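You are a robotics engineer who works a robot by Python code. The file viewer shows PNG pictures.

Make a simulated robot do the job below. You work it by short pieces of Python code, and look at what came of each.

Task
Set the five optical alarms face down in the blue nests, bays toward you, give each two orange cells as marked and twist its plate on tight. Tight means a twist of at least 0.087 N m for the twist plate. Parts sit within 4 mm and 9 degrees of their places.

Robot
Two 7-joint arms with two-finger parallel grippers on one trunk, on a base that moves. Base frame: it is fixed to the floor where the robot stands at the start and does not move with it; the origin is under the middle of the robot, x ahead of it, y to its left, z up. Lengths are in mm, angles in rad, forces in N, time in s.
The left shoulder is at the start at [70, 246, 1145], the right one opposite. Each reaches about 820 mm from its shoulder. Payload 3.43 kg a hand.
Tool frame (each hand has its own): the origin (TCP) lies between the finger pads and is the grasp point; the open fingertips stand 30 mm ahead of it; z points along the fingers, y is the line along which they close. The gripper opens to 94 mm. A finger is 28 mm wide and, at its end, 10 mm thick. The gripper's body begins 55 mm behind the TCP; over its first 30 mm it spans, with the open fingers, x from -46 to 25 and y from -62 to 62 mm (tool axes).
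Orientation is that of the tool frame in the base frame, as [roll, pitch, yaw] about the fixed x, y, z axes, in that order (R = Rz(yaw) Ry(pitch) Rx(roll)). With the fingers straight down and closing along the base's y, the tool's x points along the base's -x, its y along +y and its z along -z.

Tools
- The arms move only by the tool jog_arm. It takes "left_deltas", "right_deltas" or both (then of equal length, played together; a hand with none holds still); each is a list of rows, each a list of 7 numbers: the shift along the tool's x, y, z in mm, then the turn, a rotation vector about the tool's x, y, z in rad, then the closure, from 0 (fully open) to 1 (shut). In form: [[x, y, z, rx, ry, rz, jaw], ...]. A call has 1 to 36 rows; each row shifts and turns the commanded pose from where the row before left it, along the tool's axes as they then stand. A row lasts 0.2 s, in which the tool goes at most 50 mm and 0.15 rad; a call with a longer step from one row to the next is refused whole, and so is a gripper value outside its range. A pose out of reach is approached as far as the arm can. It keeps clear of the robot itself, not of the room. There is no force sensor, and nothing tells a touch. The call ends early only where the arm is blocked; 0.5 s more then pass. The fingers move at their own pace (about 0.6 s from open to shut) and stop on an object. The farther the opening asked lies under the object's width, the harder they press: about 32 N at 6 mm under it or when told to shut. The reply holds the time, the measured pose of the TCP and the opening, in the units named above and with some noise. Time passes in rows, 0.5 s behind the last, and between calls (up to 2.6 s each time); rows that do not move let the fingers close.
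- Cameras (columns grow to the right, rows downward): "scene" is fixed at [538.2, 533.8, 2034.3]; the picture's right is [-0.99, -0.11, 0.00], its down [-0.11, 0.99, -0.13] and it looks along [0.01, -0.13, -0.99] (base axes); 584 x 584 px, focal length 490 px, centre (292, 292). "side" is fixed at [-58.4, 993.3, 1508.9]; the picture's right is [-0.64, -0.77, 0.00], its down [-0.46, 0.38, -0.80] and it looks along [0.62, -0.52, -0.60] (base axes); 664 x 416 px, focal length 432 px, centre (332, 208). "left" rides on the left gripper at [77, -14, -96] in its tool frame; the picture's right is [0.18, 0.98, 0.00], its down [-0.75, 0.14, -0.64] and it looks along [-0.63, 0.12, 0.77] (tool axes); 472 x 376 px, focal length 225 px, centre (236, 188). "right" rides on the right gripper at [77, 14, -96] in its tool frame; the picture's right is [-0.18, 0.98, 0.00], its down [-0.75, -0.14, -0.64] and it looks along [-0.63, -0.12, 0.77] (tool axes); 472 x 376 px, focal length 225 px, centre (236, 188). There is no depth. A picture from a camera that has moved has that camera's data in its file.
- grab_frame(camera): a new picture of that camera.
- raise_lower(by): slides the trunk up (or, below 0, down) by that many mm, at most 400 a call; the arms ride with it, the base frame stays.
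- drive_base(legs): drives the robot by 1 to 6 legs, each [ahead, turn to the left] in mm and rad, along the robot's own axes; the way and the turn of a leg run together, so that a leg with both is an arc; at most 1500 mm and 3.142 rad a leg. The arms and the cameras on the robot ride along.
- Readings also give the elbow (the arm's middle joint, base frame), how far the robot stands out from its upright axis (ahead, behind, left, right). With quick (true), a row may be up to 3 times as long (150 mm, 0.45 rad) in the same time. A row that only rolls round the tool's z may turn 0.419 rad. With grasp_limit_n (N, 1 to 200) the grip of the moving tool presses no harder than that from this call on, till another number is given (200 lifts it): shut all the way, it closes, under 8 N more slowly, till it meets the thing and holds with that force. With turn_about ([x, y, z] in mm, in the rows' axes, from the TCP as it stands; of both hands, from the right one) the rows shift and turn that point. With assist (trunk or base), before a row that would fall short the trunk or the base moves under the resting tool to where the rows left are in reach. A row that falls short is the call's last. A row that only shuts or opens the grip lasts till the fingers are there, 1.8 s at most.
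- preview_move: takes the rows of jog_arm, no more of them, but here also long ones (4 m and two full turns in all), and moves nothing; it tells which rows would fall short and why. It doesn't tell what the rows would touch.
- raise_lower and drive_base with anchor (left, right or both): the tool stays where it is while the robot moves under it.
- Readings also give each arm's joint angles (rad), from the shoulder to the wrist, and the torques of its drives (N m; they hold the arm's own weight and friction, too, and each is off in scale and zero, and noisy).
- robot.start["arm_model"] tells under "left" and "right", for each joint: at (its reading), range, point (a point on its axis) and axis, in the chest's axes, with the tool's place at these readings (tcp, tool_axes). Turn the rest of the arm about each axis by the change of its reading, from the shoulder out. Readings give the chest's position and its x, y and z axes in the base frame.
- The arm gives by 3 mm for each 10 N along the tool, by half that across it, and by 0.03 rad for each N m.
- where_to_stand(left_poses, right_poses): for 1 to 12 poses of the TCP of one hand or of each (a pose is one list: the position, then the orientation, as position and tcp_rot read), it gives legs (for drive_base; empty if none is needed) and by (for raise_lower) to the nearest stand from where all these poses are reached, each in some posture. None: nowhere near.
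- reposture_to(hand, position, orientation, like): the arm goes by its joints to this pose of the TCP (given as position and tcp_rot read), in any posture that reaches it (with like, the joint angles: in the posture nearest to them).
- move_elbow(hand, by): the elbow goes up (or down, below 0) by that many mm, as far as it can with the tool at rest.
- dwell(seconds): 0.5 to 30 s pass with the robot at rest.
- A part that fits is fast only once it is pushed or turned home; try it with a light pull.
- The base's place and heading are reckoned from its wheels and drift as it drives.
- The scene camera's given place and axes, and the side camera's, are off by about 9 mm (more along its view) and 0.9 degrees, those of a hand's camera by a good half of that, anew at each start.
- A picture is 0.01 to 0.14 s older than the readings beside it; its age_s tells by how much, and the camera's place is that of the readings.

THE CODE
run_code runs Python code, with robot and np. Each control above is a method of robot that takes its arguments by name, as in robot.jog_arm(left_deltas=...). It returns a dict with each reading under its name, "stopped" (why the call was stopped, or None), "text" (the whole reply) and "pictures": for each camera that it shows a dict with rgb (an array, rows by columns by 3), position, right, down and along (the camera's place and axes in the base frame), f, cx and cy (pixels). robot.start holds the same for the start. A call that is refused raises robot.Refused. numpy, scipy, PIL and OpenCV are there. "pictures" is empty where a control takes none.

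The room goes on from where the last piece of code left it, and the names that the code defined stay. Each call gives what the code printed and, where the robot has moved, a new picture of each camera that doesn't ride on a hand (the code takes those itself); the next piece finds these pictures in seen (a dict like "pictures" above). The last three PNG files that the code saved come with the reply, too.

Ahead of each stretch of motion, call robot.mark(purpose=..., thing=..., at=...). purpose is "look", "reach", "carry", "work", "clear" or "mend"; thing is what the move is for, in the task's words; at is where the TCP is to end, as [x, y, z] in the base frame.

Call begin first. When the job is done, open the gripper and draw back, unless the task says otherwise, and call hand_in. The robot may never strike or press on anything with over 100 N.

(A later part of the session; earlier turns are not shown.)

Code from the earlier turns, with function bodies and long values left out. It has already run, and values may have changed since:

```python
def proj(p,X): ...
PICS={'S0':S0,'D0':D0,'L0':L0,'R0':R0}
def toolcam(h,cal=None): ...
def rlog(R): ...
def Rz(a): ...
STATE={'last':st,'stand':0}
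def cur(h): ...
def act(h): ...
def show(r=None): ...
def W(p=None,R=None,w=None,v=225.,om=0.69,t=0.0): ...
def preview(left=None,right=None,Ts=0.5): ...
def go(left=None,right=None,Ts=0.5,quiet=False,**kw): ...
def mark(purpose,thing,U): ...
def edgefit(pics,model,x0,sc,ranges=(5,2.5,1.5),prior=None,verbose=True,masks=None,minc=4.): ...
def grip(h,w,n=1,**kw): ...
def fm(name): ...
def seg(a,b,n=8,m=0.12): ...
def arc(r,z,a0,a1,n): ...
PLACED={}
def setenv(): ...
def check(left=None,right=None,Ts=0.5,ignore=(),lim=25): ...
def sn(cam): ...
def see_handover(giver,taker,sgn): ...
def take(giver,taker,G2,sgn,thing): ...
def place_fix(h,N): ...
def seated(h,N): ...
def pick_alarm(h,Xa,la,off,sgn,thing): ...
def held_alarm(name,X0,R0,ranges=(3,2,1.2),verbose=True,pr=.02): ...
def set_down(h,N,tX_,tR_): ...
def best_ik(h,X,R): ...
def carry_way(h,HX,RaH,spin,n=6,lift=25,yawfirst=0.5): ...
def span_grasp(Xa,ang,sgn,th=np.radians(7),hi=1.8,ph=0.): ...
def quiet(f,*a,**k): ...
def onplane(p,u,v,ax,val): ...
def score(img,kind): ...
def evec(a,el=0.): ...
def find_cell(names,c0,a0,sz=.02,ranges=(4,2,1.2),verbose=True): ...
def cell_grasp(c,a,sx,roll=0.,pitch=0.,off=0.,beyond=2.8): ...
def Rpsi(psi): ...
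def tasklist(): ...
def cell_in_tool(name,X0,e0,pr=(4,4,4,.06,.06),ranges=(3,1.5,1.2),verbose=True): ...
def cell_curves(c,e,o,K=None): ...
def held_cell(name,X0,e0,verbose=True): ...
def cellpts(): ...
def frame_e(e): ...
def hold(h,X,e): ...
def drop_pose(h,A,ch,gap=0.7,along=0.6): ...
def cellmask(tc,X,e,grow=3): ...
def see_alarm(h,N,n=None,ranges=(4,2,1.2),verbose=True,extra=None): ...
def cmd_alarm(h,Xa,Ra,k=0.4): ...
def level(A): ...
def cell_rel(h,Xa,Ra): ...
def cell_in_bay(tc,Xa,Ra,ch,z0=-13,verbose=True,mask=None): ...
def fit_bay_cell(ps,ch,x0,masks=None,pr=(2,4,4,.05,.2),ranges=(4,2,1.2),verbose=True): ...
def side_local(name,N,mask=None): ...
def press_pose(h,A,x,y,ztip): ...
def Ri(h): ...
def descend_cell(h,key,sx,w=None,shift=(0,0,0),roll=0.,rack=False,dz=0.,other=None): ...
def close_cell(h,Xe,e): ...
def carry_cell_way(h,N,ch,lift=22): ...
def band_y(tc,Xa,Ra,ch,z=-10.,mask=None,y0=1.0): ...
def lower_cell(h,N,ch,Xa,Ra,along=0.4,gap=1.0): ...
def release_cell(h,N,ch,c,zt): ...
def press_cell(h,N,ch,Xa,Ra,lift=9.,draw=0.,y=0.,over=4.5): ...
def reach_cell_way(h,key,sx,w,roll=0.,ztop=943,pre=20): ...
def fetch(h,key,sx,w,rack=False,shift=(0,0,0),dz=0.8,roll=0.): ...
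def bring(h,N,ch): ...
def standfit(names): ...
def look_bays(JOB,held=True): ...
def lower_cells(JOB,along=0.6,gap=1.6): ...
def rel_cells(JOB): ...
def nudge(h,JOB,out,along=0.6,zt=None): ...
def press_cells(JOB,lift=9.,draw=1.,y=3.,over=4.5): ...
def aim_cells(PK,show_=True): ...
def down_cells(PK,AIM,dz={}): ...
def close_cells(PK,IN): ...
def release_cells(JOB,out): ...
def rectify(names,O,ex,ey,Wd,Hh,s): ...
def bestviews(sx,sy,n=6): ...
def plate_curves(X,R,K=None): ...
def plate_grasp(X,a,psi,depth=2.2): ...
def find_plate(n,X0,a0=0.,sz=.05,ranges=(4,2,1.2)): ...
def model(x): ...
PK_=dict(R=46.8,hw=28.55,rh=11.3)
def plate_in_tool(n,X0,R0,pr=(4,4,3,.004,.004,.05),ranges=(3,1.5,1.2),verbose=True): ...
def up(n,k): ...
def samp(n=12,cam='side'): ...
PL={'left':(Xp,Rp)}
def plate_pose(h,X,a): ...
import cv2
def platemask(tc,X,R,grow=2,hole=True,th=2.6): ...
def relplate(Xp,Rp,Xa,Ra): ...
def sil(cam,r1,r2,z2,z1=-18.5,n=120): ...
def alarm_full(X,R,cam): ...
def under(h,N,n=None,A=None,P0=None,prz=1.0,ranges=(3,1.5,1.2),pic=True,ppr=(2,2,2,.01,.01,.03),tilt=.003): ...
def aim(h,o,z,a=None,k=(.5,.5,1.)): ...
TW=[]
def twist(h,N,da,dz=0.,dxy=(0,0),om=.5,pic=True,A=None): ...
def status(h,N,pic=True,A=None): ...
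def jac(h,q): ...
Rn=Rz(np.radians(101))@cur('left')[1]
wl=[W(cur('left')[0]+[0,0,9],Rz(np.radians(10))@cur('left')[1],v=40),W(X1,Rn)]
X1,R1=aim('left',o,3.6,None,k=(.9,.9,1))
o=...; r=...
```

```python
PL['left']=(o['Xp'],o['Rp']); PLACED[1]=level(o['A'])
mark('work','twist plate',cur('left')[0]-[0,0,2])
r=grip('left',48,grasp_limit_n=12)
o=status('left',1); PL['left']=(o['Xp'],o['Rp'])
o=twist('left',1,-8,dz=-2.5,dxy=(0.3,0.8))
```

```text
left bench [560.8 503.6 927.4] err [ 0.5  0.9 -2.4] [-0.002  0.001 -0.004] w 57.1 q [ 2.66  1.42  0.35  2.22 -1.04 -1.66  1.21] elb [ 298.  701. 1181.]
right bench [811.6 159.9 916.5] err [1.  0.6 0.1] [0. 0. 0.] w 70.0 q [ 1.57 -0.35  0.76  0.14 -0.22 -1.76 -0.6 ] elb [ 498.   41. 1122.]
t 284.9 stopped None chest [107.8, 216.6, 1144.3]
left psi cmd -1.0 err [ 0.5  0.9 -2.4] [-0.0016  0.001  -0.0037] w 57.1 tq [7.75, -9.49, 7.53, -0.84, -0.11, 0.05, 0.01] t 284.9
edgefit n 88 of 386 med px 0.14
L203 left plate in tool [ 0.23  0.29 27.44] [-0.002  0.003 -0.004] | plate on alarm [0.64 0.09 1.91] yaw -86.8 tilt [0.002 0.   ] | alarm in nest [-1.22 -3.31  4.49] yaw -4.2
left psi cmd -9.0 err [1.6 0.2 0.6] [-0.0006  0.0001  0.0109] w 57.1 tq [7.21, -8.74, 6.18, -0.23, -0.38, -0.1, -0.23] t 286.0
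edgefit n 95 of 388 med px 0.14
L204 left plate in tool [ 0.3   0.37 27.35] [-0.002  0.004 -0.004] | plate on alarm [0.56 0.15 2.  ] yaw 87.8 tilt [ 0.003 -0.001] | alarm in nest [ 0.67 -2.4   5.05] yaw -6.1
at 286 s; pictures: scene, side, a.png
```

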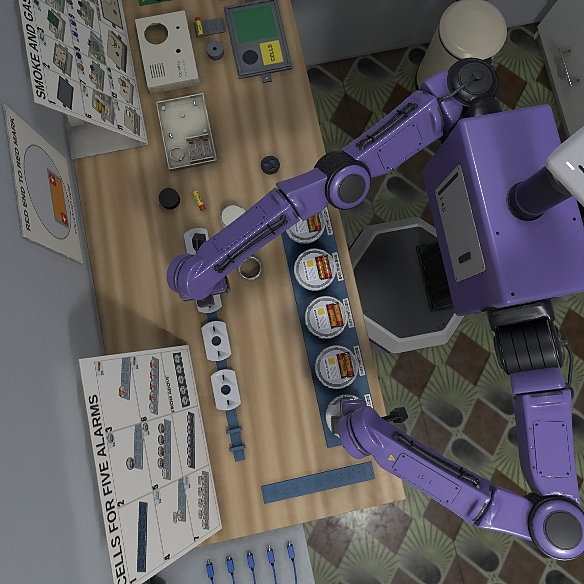

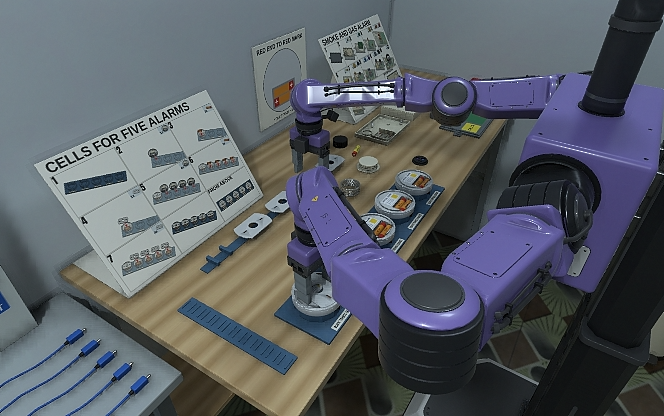

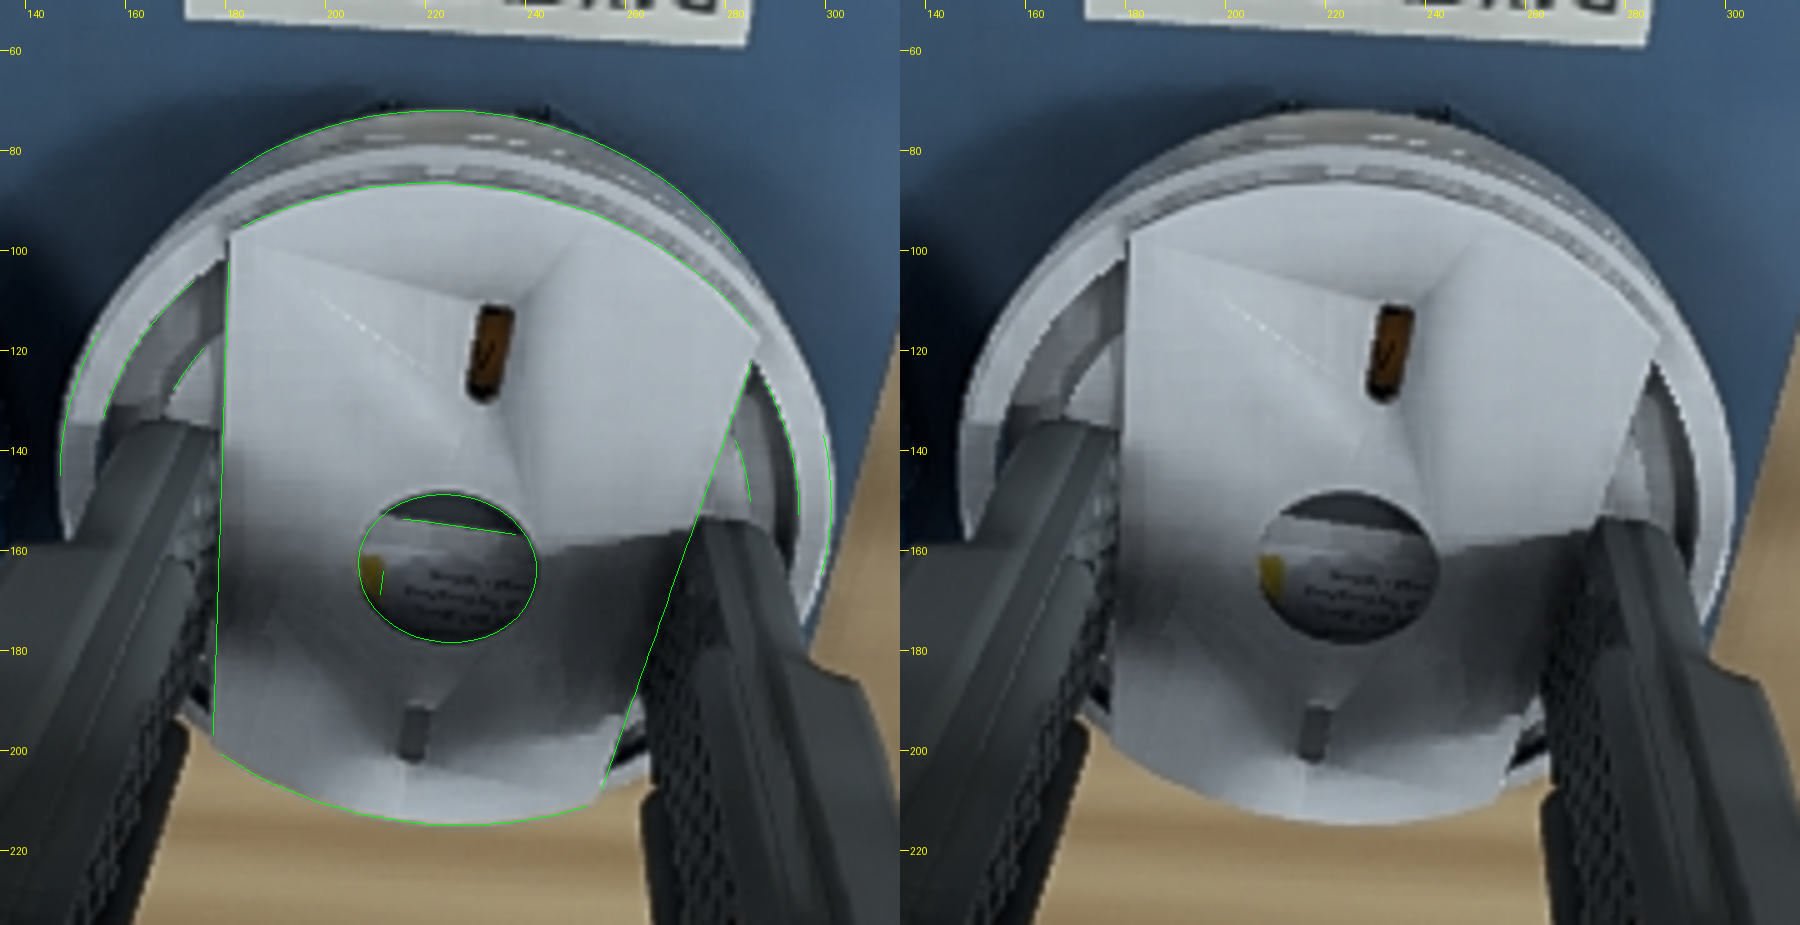

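```python
prev=o['a']
for i in range(6):
    o=twist('left',1,-8,dz=0.3 if i==0 else 0)
    da=(o['a']-prev+90)%180-90; prev=o['a']
    if STATE['last']['left_joint torques'][6]<-0.42 or da>-5.5: print('stop',da); break
```

```text
left psi cmd -17.0 err [1.6 0.1 0.3] [ 0.0015 -0.0005  0.0076] w 57.1 tq [6.97, -8.55, 6.55, -0.36, -0.22, -0.15, -0.29] t 286.9
edgefit n 89 of 388 med px 0.11
L205 left plate in tool [ 0.39  0.34 27.37] [-0.002  0.005 -0.005] | plate on alarm [0.53 0.08 1.97] yaw 80.3 tilt [ 0.004 -0.003] | alarm in nest [-0.43 -2.03  4.5 ] yaw -6.6
left psi cmd -25.0 err [1.6 0.  0.3] [ 0.0005 -0.0002  0.011 ] w 57.1 tq [6.55, -8.46, 6.2, -0.15, 0.29, -0.26, -0.32] t 288.0
edgefit n 81 of 386 med px 0.11
L206 left plate in tool [ 0.35  0.31 27.66] [-0.002  0.003 -0.004] | plate on alarm [ 0.59 -0.02  1.69] yaw 72.4 tilt [ 0.002 -0.002] | alarm in nest [-0.19 -2.5   4.64] yaw -6.5
left psi cmd -33.0 err [ 1.6 -0.1  0.3] [0.001  0.0005 0.0116] w 57.1 tq [6.96, -8.44, 6.98, -0.26, -0.35, -0.16, -0.38] t 288.9
edgefit n 83 of 386 med px 0.12
L207 left plate in tool [ 0.42  0.34 27.68] [ 0.003  0.004 -0.004] | plate on alarm [ 0.52 -0.07  1.69] yaw 64.5 tilt [0.004 0.001] | alarm in nest [-0.19 -1.95  4.25] yaw -6.6
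left psi cmd -41.0 err [ 1.7 -0.3  0.3] [-0.0002 -0.0011  0.0093] w 57.1 tq [7.12, -8.42, 6.94, -0.23, -0.35, -0.14, -0.46] t 289.9
edgefit n 85 of 388 med px 0.13
L208 left plate in tool [ 0.59  0.33 27.62] [ 0.007  0.006 -0.005] | plate on alarm [ 0.45 -0.1   1.67] yaw 55.9 tilt [0.009 0.003] | alarm in nest [-0.32 -2.99  4.63] yaw -6.1
stop -8.597521835937826
at 290 s; pictures: scene, side, a.png
```

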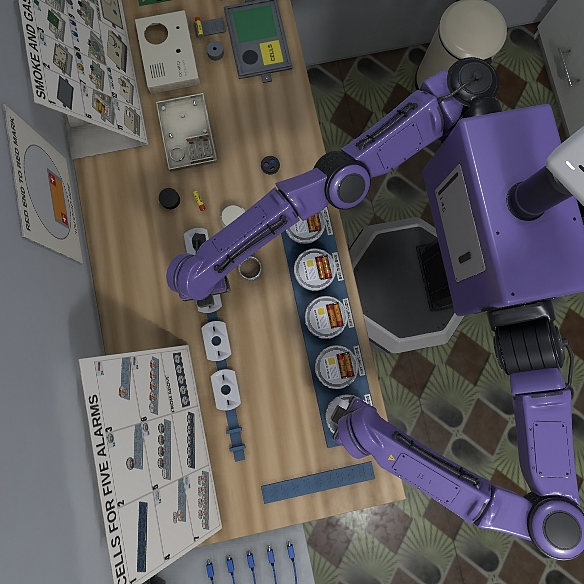

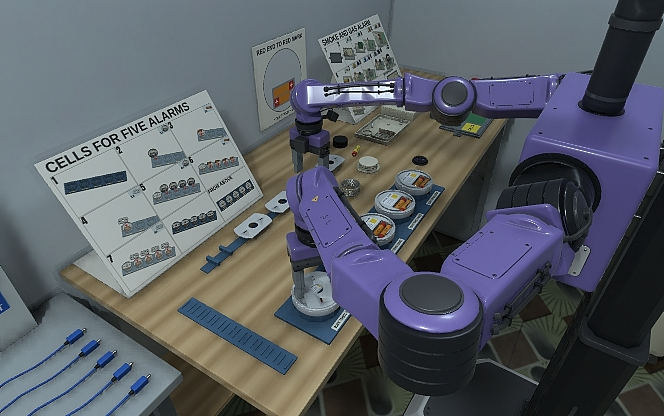

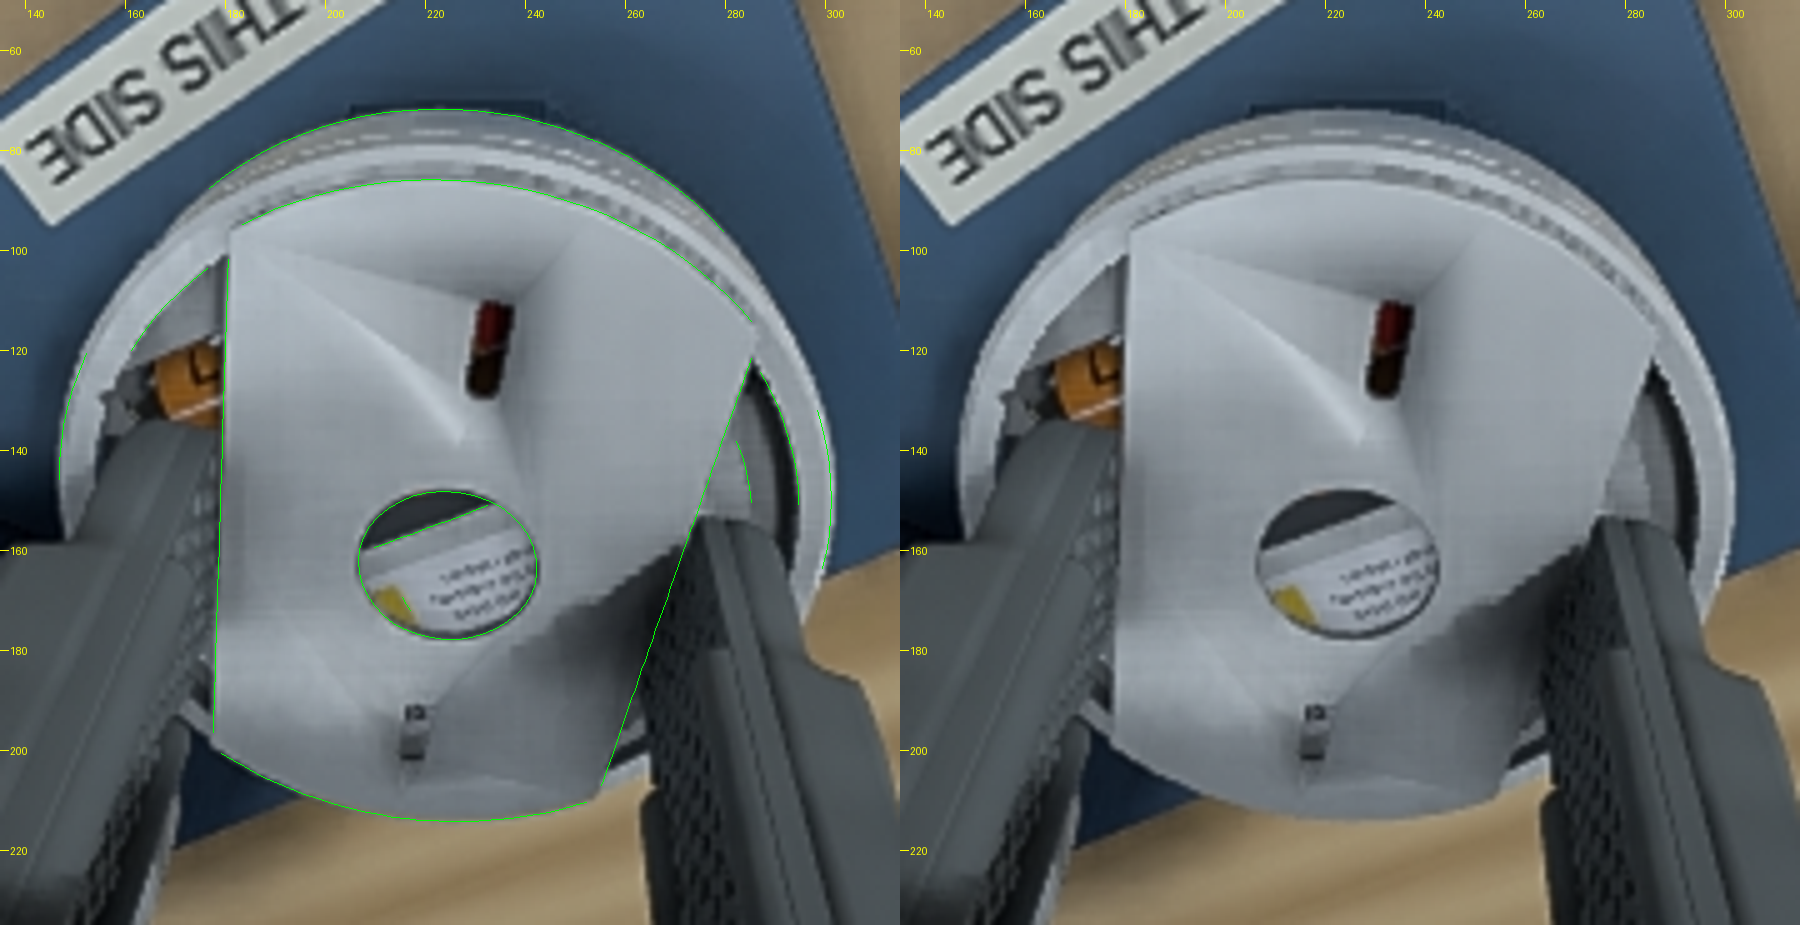

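```python
PL['left']=(o['Xp'],o['Rp'])
o=twist('left',1,-8,dz=2.6,dxy=(0,0))
def avg(h,N,k=4):
    L=[]
    for i in range(k):
        q=under(h,N,A=PLACED[N],pic=False,ppr=(3,3,3,.03,.03,.05)); L.append(np.r_[q['Xp'],q['d'],q['a'],q['ya']])
    L=np.array(L); print('mean',np.round(L.mean(0),2),'sd',np.round(L.std(0),2)); return L.mean(0)
m=avg('left',1)
```

```text
left psi cmd -49.0 err [ 1.8 -0.2 -2. ] [-0.0039  0.0014  0.0079] w 57.1 tq [9.39, -9.58, 9.11, -0.86, -0.29, -0.33, -0.29] t 290.9
edgefit n 89 of 386 med px 0.14
L209 left plate in tool [ 0.58  0.31 27.71] [ 0.006  0.005 -0.006] | plate on alarm [ 0.48 -0.13  1.54] yaw 48.1 tilt [0.009 0.006] | alarm in nest [ 0.43 -2.38  4.85] yaw -6.3
edgefit n 89 of 386 med px 0.14
L210 left plate in tool [ 0.58  0.31 27.71] [ 0.005  0.005 -0.006] | plate on alarm [ 0.45 -0.16  1.59] yaw 48.2 tilt [0.009 0.005] | alarm in nest [ 0.45 -2.36  4.8 ] yaw -6.4
edgefit n 88 of 386 med px 0.14
L211 left plate in tool [ 0.57  0.31 27.72] [ 0.006  0.005 -0.007] | plate on alarm [ 0.47 -0.16  1.53] yaw 48.3 tilt [0.009 0.006] | alarm in nest [ 0.45 -2.36  4.85] yaw -6.4
edgefit n 88 of 386 med px 0.14
L212 left plate in tool [ 0.58  0.31 27.72] [ 0.006  0.005 -0.006] | plate on alarm [ 0.46 -0.16  1.54] yaw 48.2 tilt [0.009 0.005] | alarm in nest [ 0.46 -2.36  4.84] yaw -6.4
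edgefit n 88 of 386 med px 0.14
L213 left plate in tool [ 0.58  0.31 27.7 ] [ 0.006  0.005 -0.006] | plate on alarm [ 0.46 -0.15  1.55] yaw 48.2 tilt [0.01  0.005] | alarm in nest [ 0.45 -2.36  4.84] yaw -6.4
mean [ 0.58  0.31 27.71  0.46 -0.16  1.55 48.23 -6.4 ] sd [0.   0.   0.01 0.01 0.   0.02 0.01 0.01]
at 291 s; pictures: scene, side, a.png
```

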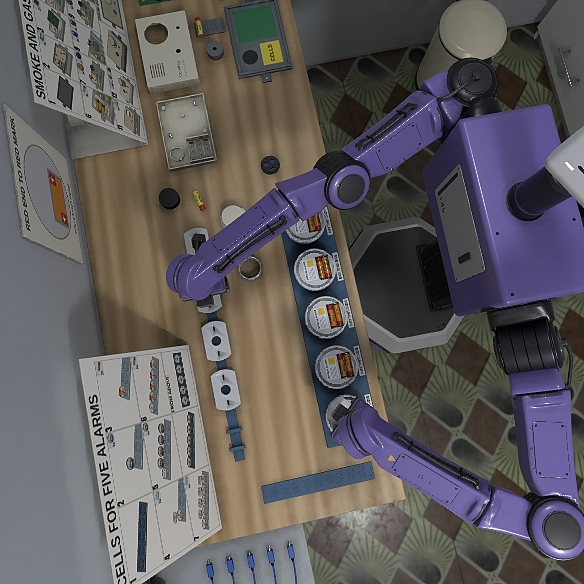

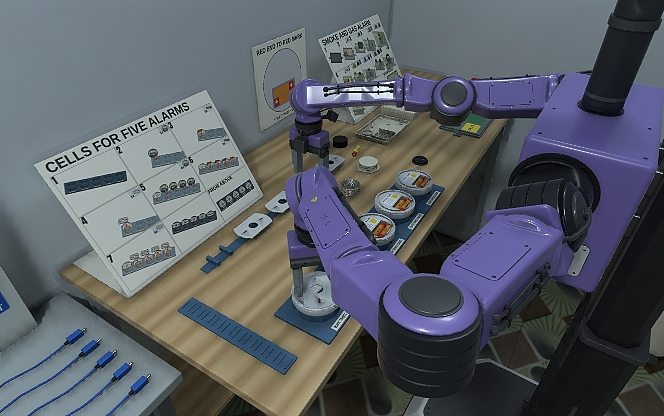

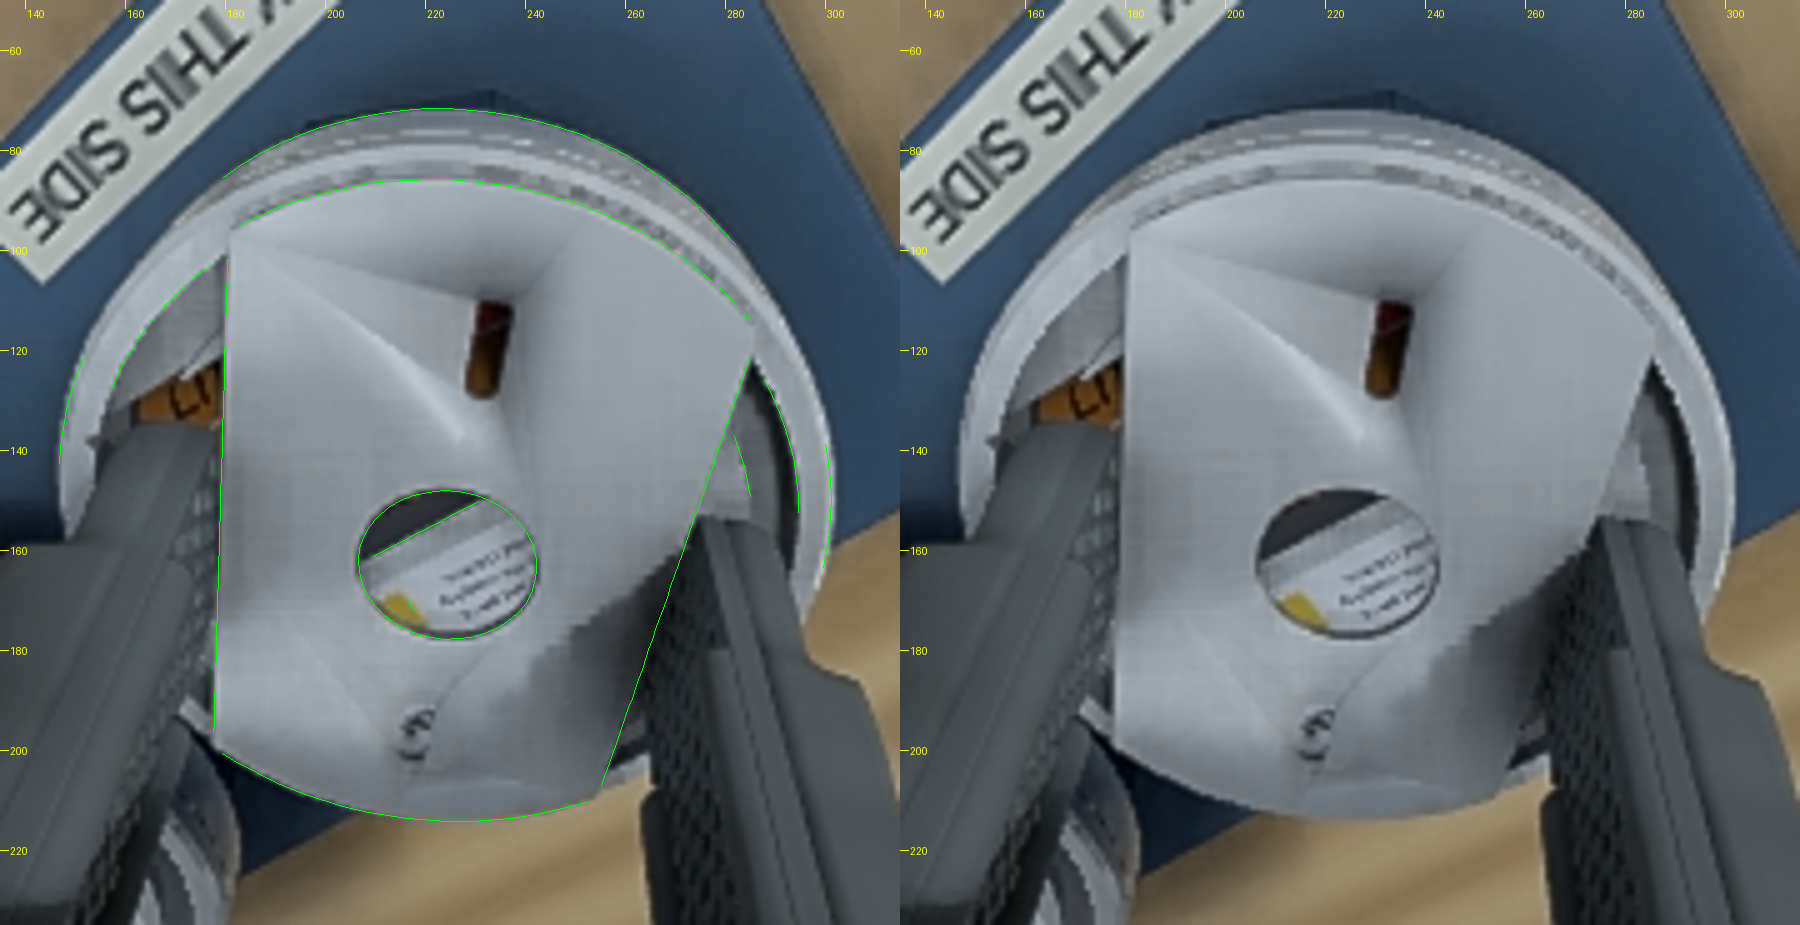

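```python
prev=o['a']
for i in range(7):
    o=twist('left',1,-7,dz=-0.8 if i==0 else 0); PL['left']=(o['Xp'],o['Rp'])
    da=(o['a']-prev+90)%180-90; prev=o['a']
    if STATE['last']['left_joint torques'][6]<-0.62 or da>-5.2: print('stop',da); break
```

```text
left psi cmd -56.0 err [1.9 1.5 0.2] [0.0007 0.006  0.0111] w 60.1 tq [8.0, -9.9, 7.98, -0.61, -0.82, -0.73, -0.56] t 292.3
edgefit n 86 of 388 med px 0.13
L214 left plate in tool [ 0.59  0.17 27.35] [ 0.008  0.007 -0.007] | plate on alarm [0.07 0.18 2.42] yaw 41.3 tilt [0.016 0.001] | alarm in nest [-0.17 -1.62  5.29] yaw -6.2
left psi cmd -63.0 err [ 1.8  0.1 -1.3] [-0.0041 -0.0029  0.0272] w 64.0 tq [8.13, -9.21, 7.38, -0.28, -0.69, -1.24, -0.77] t 293.6
edgefit n 85 of 386 med px 0.11
L215 left plate in tool [ 1.88 -0.19 27.18] [ 0.011  0.01  -0.009] | plate on alarm [0.06 0.15 2.35] yaw 35.6 tilt [0.013 0.003] | alarm in nest [-0.54 -1.75  4.78] yaw -6.5
stop -5.782685900992533
at 294 s; pictures: scene, side, a.png
```

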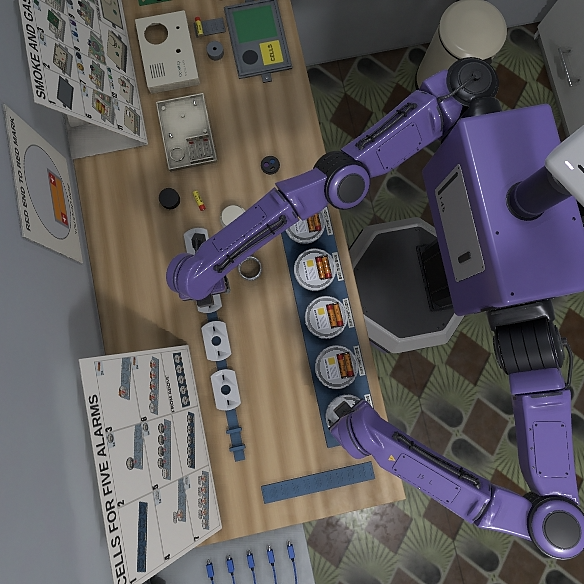

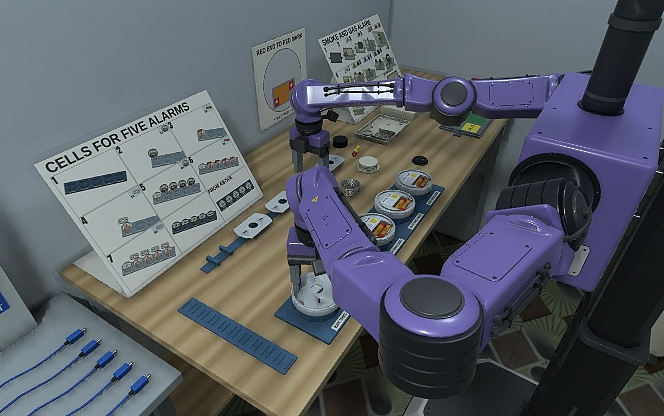

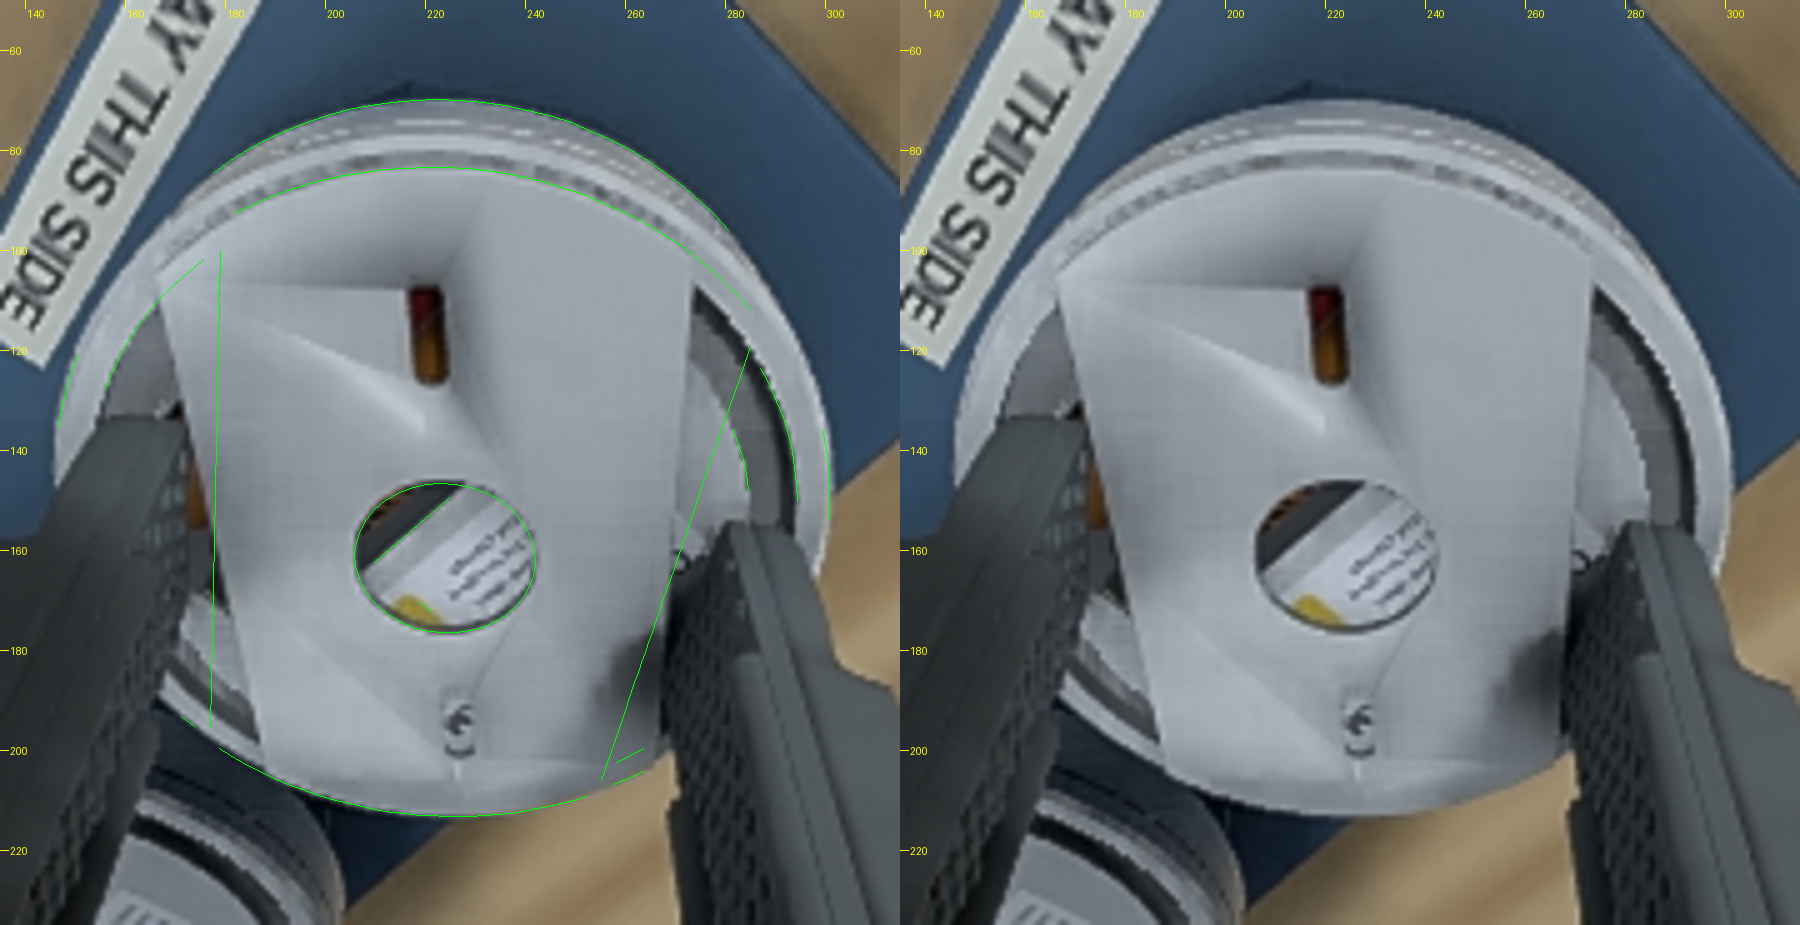

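```python
RP0=np.array([[0,1,0],[1,0,0],[0,0,-1.]])
def P_guess(h,n):
    w=PICS[n].get('w',PICS[n]['read'][h+'_grip_width']); ph=0
    if 57.5<w<68:
        for i in range(20): ph=np.arcsin((w*np.cos(ph)-57.1)/28) if i==0 else .5*ph+.5*np.arcsin(np.clip((w*np.cos(ph)-57.1)/24,-1,1))
    return PL[h][0],Rz(-ph)@RP0
for n,ph in(('L214',6),('L215',12.5)):
    q=under('left',1,n,P0=(np.array([.6,.2,27.6]) if n=='L214' else np.array([1.9,-.2,27.6]),Rz(-np.radians(ph))@RP0),ppr=(3,3,3,.02,.02,.1)); 
    q=under('left',1,n,P0=(q['Xp'],q['Rp']),ppr=(3,3,3,.02,.02,.1)); print(PICS[n]['read']['left_grip_width'])
q['im'].save('a.png'); o=q
```

```text
edgefit n 91 of 386 med px 0.12
L214 left plate in tool [ 0.06  0.28 28.49] [ 0.013 -0.008 -0.116] | plate on alarm [ 0.48 -0.15  1.33] yaw 47.8 tilt [0.009 0.016] | alarm in nest [-0.16 -1.61  5.23] yaw -6.4
edgefit n 91 of 386 med px 0.12
L214 left plate in tool [ 0.06  0.29 28.5 ] [ 0.014 -0.008 -0.116] | plate on alarm [ 0.49 -0.15  1.33] yaw 47.8 tilt [0.009 0.017] | alarm in nest [-0.16 -1.61  5.23] yaw -6.4
60.1
edgefit n 101 of 386 med px 0.11
L215 left plate in tool [ 1.36 -0.13 28.31] [ 0.016 -0.004 -0.223] | plate on alarm [ 0.38 -0.27  1.34] yaw 48.3 tilt [0.006 0.016] | alarm in nest [-0.52 -1.77  4.66] yaw -7.0
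edgefit n 101 of 386 med px 0.11
L215 left plate in tool [ 1.34 -0.13 28.34] [ 0.017 -0.004 -0.223] | plate on alarm [ 0.38 -0.29  1.3 ] yaw 48.3 tilt [0.007 0.016] | alarm in nest [-0.52 -1.77  4.66] yaw -7.0
64.0
at 294 s; pictures: a.png
```

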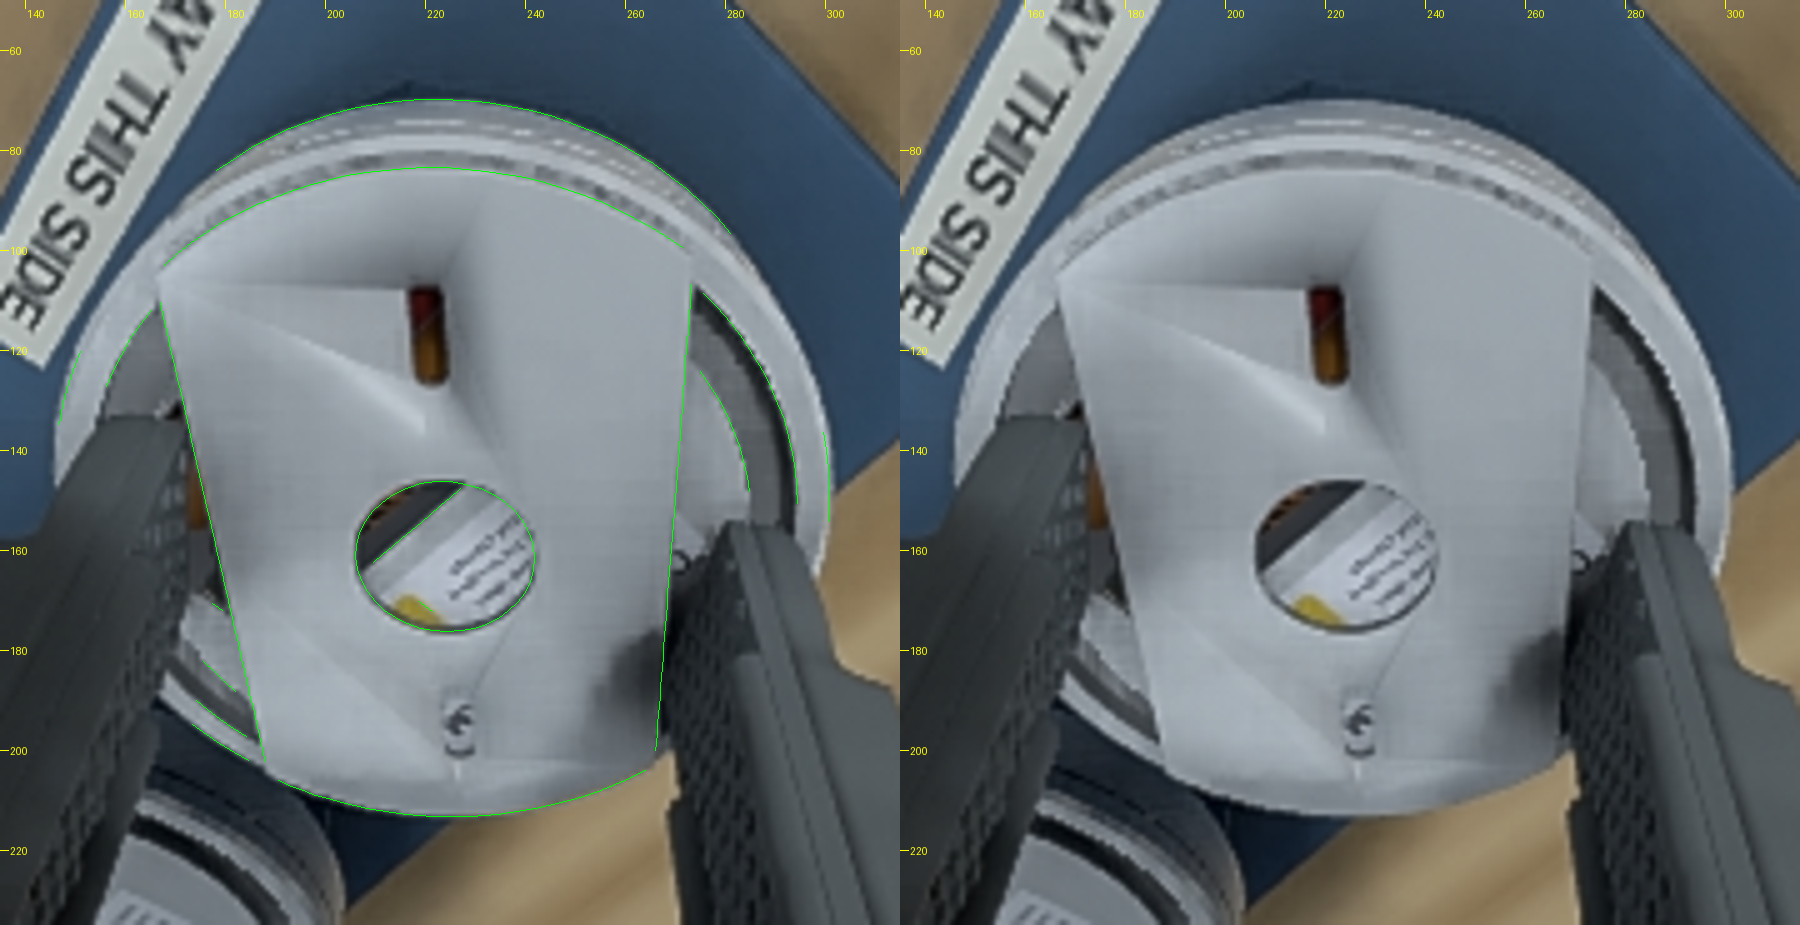

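```python
def under2(h,N,n=None,**kw):
    n=n or sn(h); w=PICS[n]['read'][h+'_grip_width']; best=None
    tc=dict(toolcam(h)); tc['rgb']=PICS[n]['rgb']; a0=rlog(PL[h][1]@RP0)[2]
    g=cv2.GaussianBlur(tc['rgb'].astype(np.float32),(0,0),.8); G=np.sqrt((cv2.Sobel(g,cv2.CV_32F,1,0)**2+cv2.Sobel(g,cv2.CV_32F,0,1)**2).sum(2)); G=np.minimum(G,80); m=fm(n)>0
    for a in np.arange(-.3,.301,.01):
        R=Rz(a)@RP0; cs=plate_curves(PL[h][0],R)[:2]
        P2=np.vstack([proj(tc,c[0]) for c in cs]+[proj(tc,PL[h][0]+seg([s*2,y0,0],[s*2,y1,0],12)@R.T) for s in(1,-1) for y0,y1 in((22,31),(-31,-22))])-.5
        ij=np.round(P2).astype(int); s=np.where(m[ij[:,1],ij[:,0]],30,G[ij[:,1],ij[:,0]]).mean()
        if best is None or s>best[0]: best=(s,a)
    q=under(h,N,n,P0=(PL[h][0],Rz(best[1])@RP0),ppr=(3,3,3,.015,.015,.1),**kw)
    return q
for n in('L209','L214','L215'): q=under2('left',1,n)
def status(h,N,pic=True,A=None):
    r=STATE['last']; Xm,Rm=act(h); Xc,Rc=cur(h); e=rlog(Rm@Rc.T)
    print(h,'psi cmd %.1f'%np.degrees(np.arctan2(-Rc[1,0],-Rc[0,0])),'err',np.round(Xm-Xc,1),np.round(e,4),'w',r[h+'_grip_width'],'tq',r[h+'_joint torques'],'t',r['time_s'])
    o=under2(h,N,A=A or PLACED[N]); PLACED[N]=level(o['A']); PL[h]=(o['Xp'],o['Rp']); TW.append((h,N,o['n'],o['a'],o['ya'],o['d'],e,r[h+'_joint torques']))
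    if pic: o['im'].save('a.png' if h=='left' else 'c.png')
    return o
def twist(h,N,da,dz=0.,dxy=(0,0),om=.5,pic=True,A=None,**kw):
    Xc,Rc=cur(h); R=Rz(np.radians(da))@Rc
    r=go(**{h:[W(Xc+[dxy[0],dxy[1],dz],R,om=om,v=30)]},Ts=.3,quiet=True,**kw)
    return status(h,N,pic,A)
PL['left']=(q['Xp'],q['Rp'])
mark('mend','twist plate',cur('left')[0])
o=twist('left',1,16,dz=-1.5)
```

```text
edgefit n 88 of 388 med px 0.15
L209 left plate in tool [ 2.14  0.19 27.19] [ 0.003 -0.014 -0.001] | plate on alarm [-0.76  0.79  1.99] yaw 48.0 tilt [-0.006  0.017] | alarm in nest [ 0.44 -2.34  4.93] yaw -6.5
edgefit n 89 of 386 med px 0.12
L214 left plate in tool [ 1.56  0.14 28.02] [ 0.006 -0.027 -0.12 ] | plate on alarm [-0.59  0.87  1.73] yaw 48.1 tilt [-0.01   0.025] | alarm in nest [-0.18 -1.59  5.3 ] yaw -6.6
edgefit n 101 of 386 med px 0.11
L215 left plate in tool [ 1.36 -0.13 28.29] [ 0.015 -0.003 -0.223] | plate on alarm [ 0.37 -0.27  1.35] yaw 48.3 tilt [0.006 0.015] | alarm in nest [-0.52 -1.77  4.66] yaw -7.0
left psi cmd -47.0 err [ 2.8  0.4 -0.1] [-0.0003  0.0033 -0.002 ] w 57.3 tq [7.08, -8.75, 6.63, -0.7, -0.16, 0.17, 0.07] t 295.1
edgefit n 85 of 388 med px 0.14
L216 left plate in tool [ 1.88  0.11 27.23] [ 0.003 -0.017  0.008] | plate on alarm [-0.86  0.73  1.96] yaw 48.5 tilt [-0.008  0.014] | alarm in nest [ 0.72 -2.17  4.68] yaw -5.9
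at 295 s; pictures: scene, side, a.png
```

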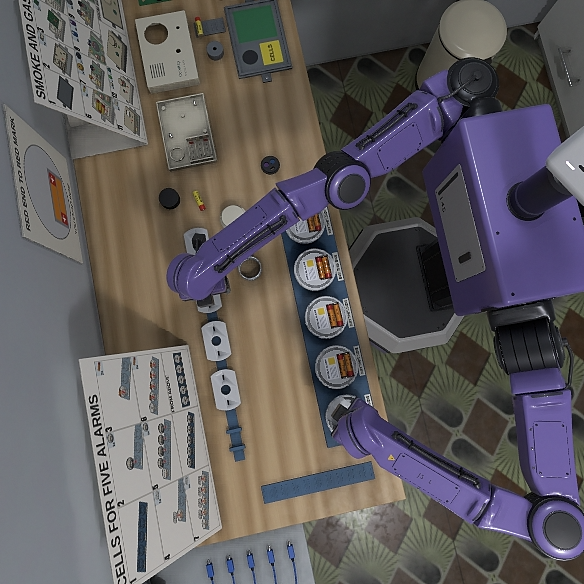

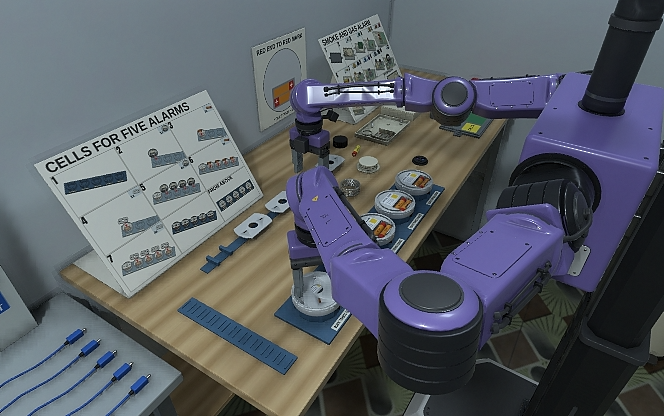

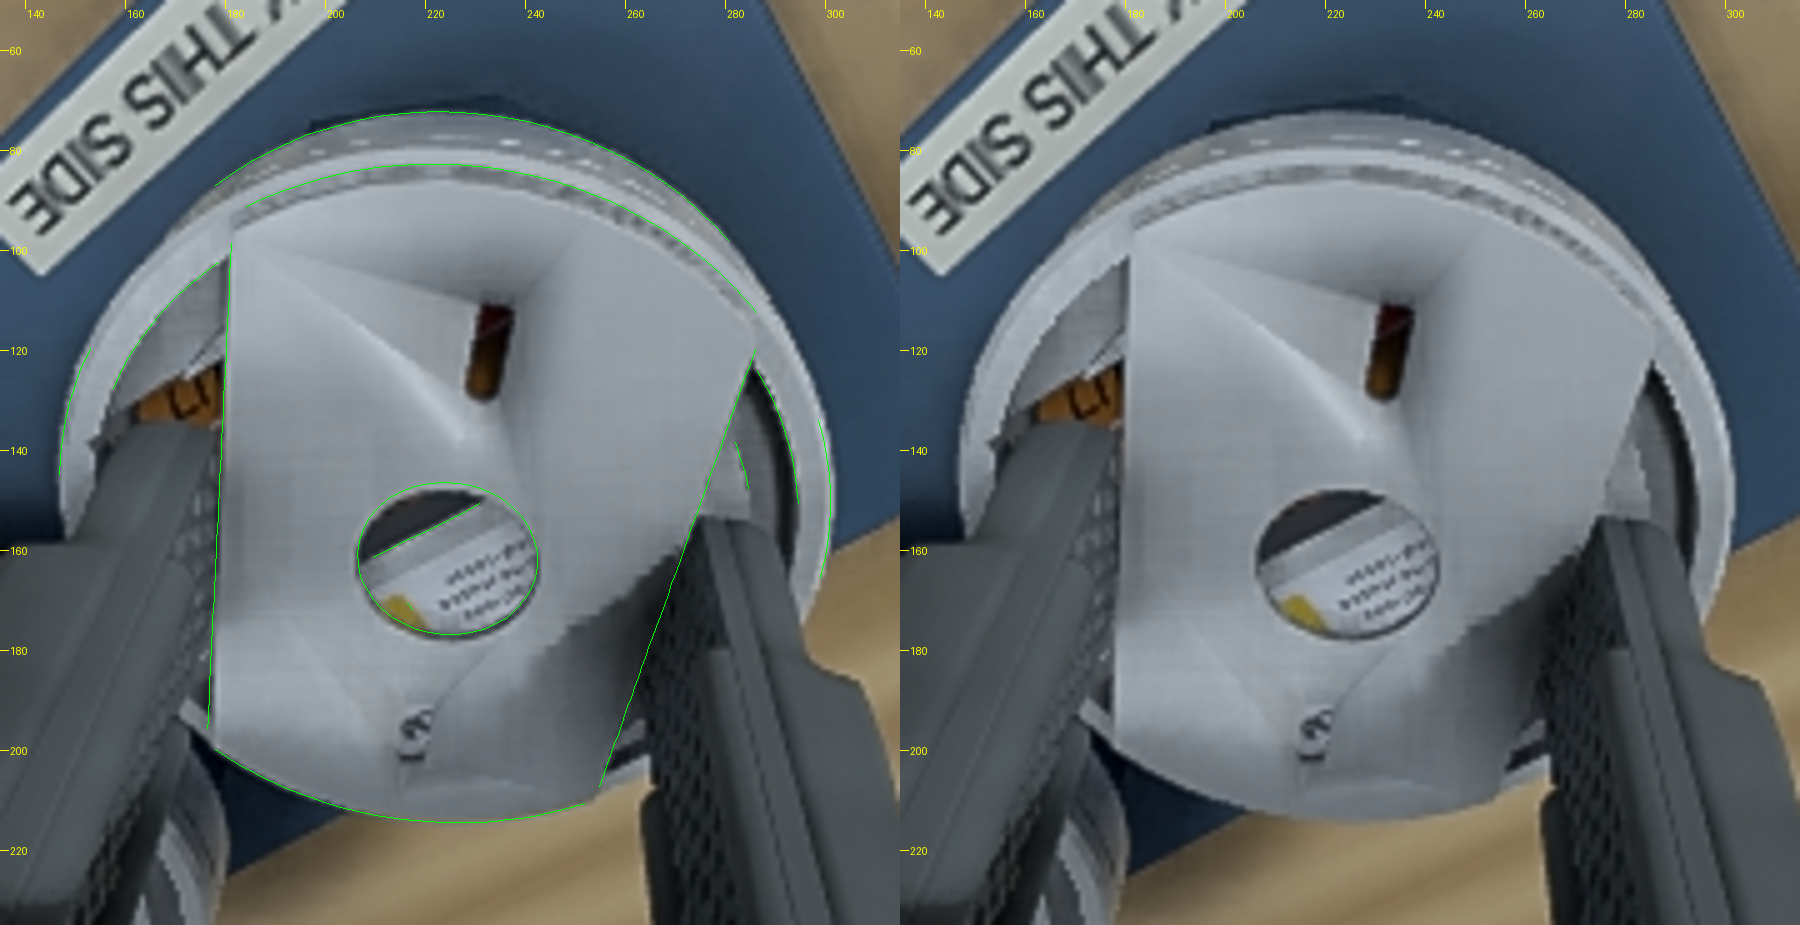

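```python
def under2(h,N,n=None,**kw):
    n=n or sn(h); best=None
    tc=dict(toolcam(h)); tc['rgb']=PICS[n]['rgb']
    g=cv2.GaussianBlur(tc['rgb'].astype(np.float32),(0,0),.8); G=np.sqrt((cv2.Sobel(g,cv2.CV_32F,1,0)**2+cv2.Sobel(g,cv2.CV_32F,0,1)**2).sum(2)); G=np.minimum(G,120); m=fm(n)>0
    X=PL[h][0].copy()
    x=edgefit([tc],lambda x:[(X+x+arc(PK_['rh'],0,0,360,60),'rgb',0)],[0,0,0],[1,1,1],ranges=(3.5,2,1.2),prior=np.array([4,4,.3]),verbose=False); X=X+x
    for a in np.arange(-.3,.301,.01):
        R=Rz(a)@RP0; cs=plate_curves(X,R)[:2]
        P2=np.vstack([proj(tc,c[0]) for c in cs]+[proj(tc,X+seg([s*2,y0,0],[s*2,y1,0],12)@R.T) for s in(1,-1) for y0,y1 in((22,31),(-31,-22))])-.5
        ij=np.round(P2).astype(int); s=np.where(m[ij[:,1],ij[:,0]],30,np.minimum(G[ij[:,1],ij[:,0]],80)).mean()
        if best is None or s>best[0]: best=(s,a)
    return under(h,N,n,P0=(X,Rz(best[1])@RP0),ppr=(1,2,2,.01,.01,.1),**kw)
for n in('L209','L214','L215','L216'): o=under2('left',1,n)
PL['left']=(o['Xp'],o['Rp'])
o=twist('left',1,24,dz=0,dxy=(-.5,0),grasp_limit_n=24)
```

```text
edgefit n 88 of 386 med px 0.14
L209 left plate in tool [ 0.58  0.3  27.73] [ 0.004  0.005 -0.006] | plate on alarm [ 0.47 -0.17  1.53] yaw 48.1 tilt [0.008 0.005] | alarm in nest [ 0.45 -2.35  4.85] yaw -6.3
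edgefit n 93 of 388 med px 0.12
L214 left plate in tool [ 0.08  0.27 28.44] [ 0.012 -0.007 -0.116] | plate on alarm [ 0.46 -0.14  1.39] yaw 47.8 tilt [0.008 0.014] | alarm in nest [-0.16 -1.61  5.22] yaw -6.5
edgefit n 103 of 388 med px 0.11
L215 left plate in tool [ 1.38 -0.14 28.26] [ 0.014 -0.003 -0.224] | plate on alarm [ 0.35 -0.26  1.4 ] yaw 48.3 tilt [0.005 0.013] | alarm in nest [-0.51 -1.78  4.64] yaw -6.9
edgefit n 86 of 386 med px 0.14
L216 left plate in tool [ 0.31  0.39 27.85] [ 0.008  0.001 -0.003] | plate on alarm [ 0.49 -0.1   1.4 ] yaw 49.0 tilt [0.008 0.006] | alarm in nest [ 0.74 -2.17  4.61] yaw -5.9
left psi cmd -23.0 err [3.2 0.6 0.1] [-0.0002  0.0012 -0.0039] w 56.7 tq [7.13, -9.27, 6.41, 0.01, -0.02, 0.09, 0.1] t 296.6
edgefit n 85 of 388 med px 0.16
L217 left plate in tool [ 0.16  0.34 27.92] [-0.001  0.002 -0.004] | plate on alarm [ 0.56 -0.16  1.69] yaw 61.8 tilt [ 0.003 -0.002] | alarm in nest [ 0.45 -1.82  5.11] yaw 5.2
at 297 s; pictures: scene, side, a.png
```

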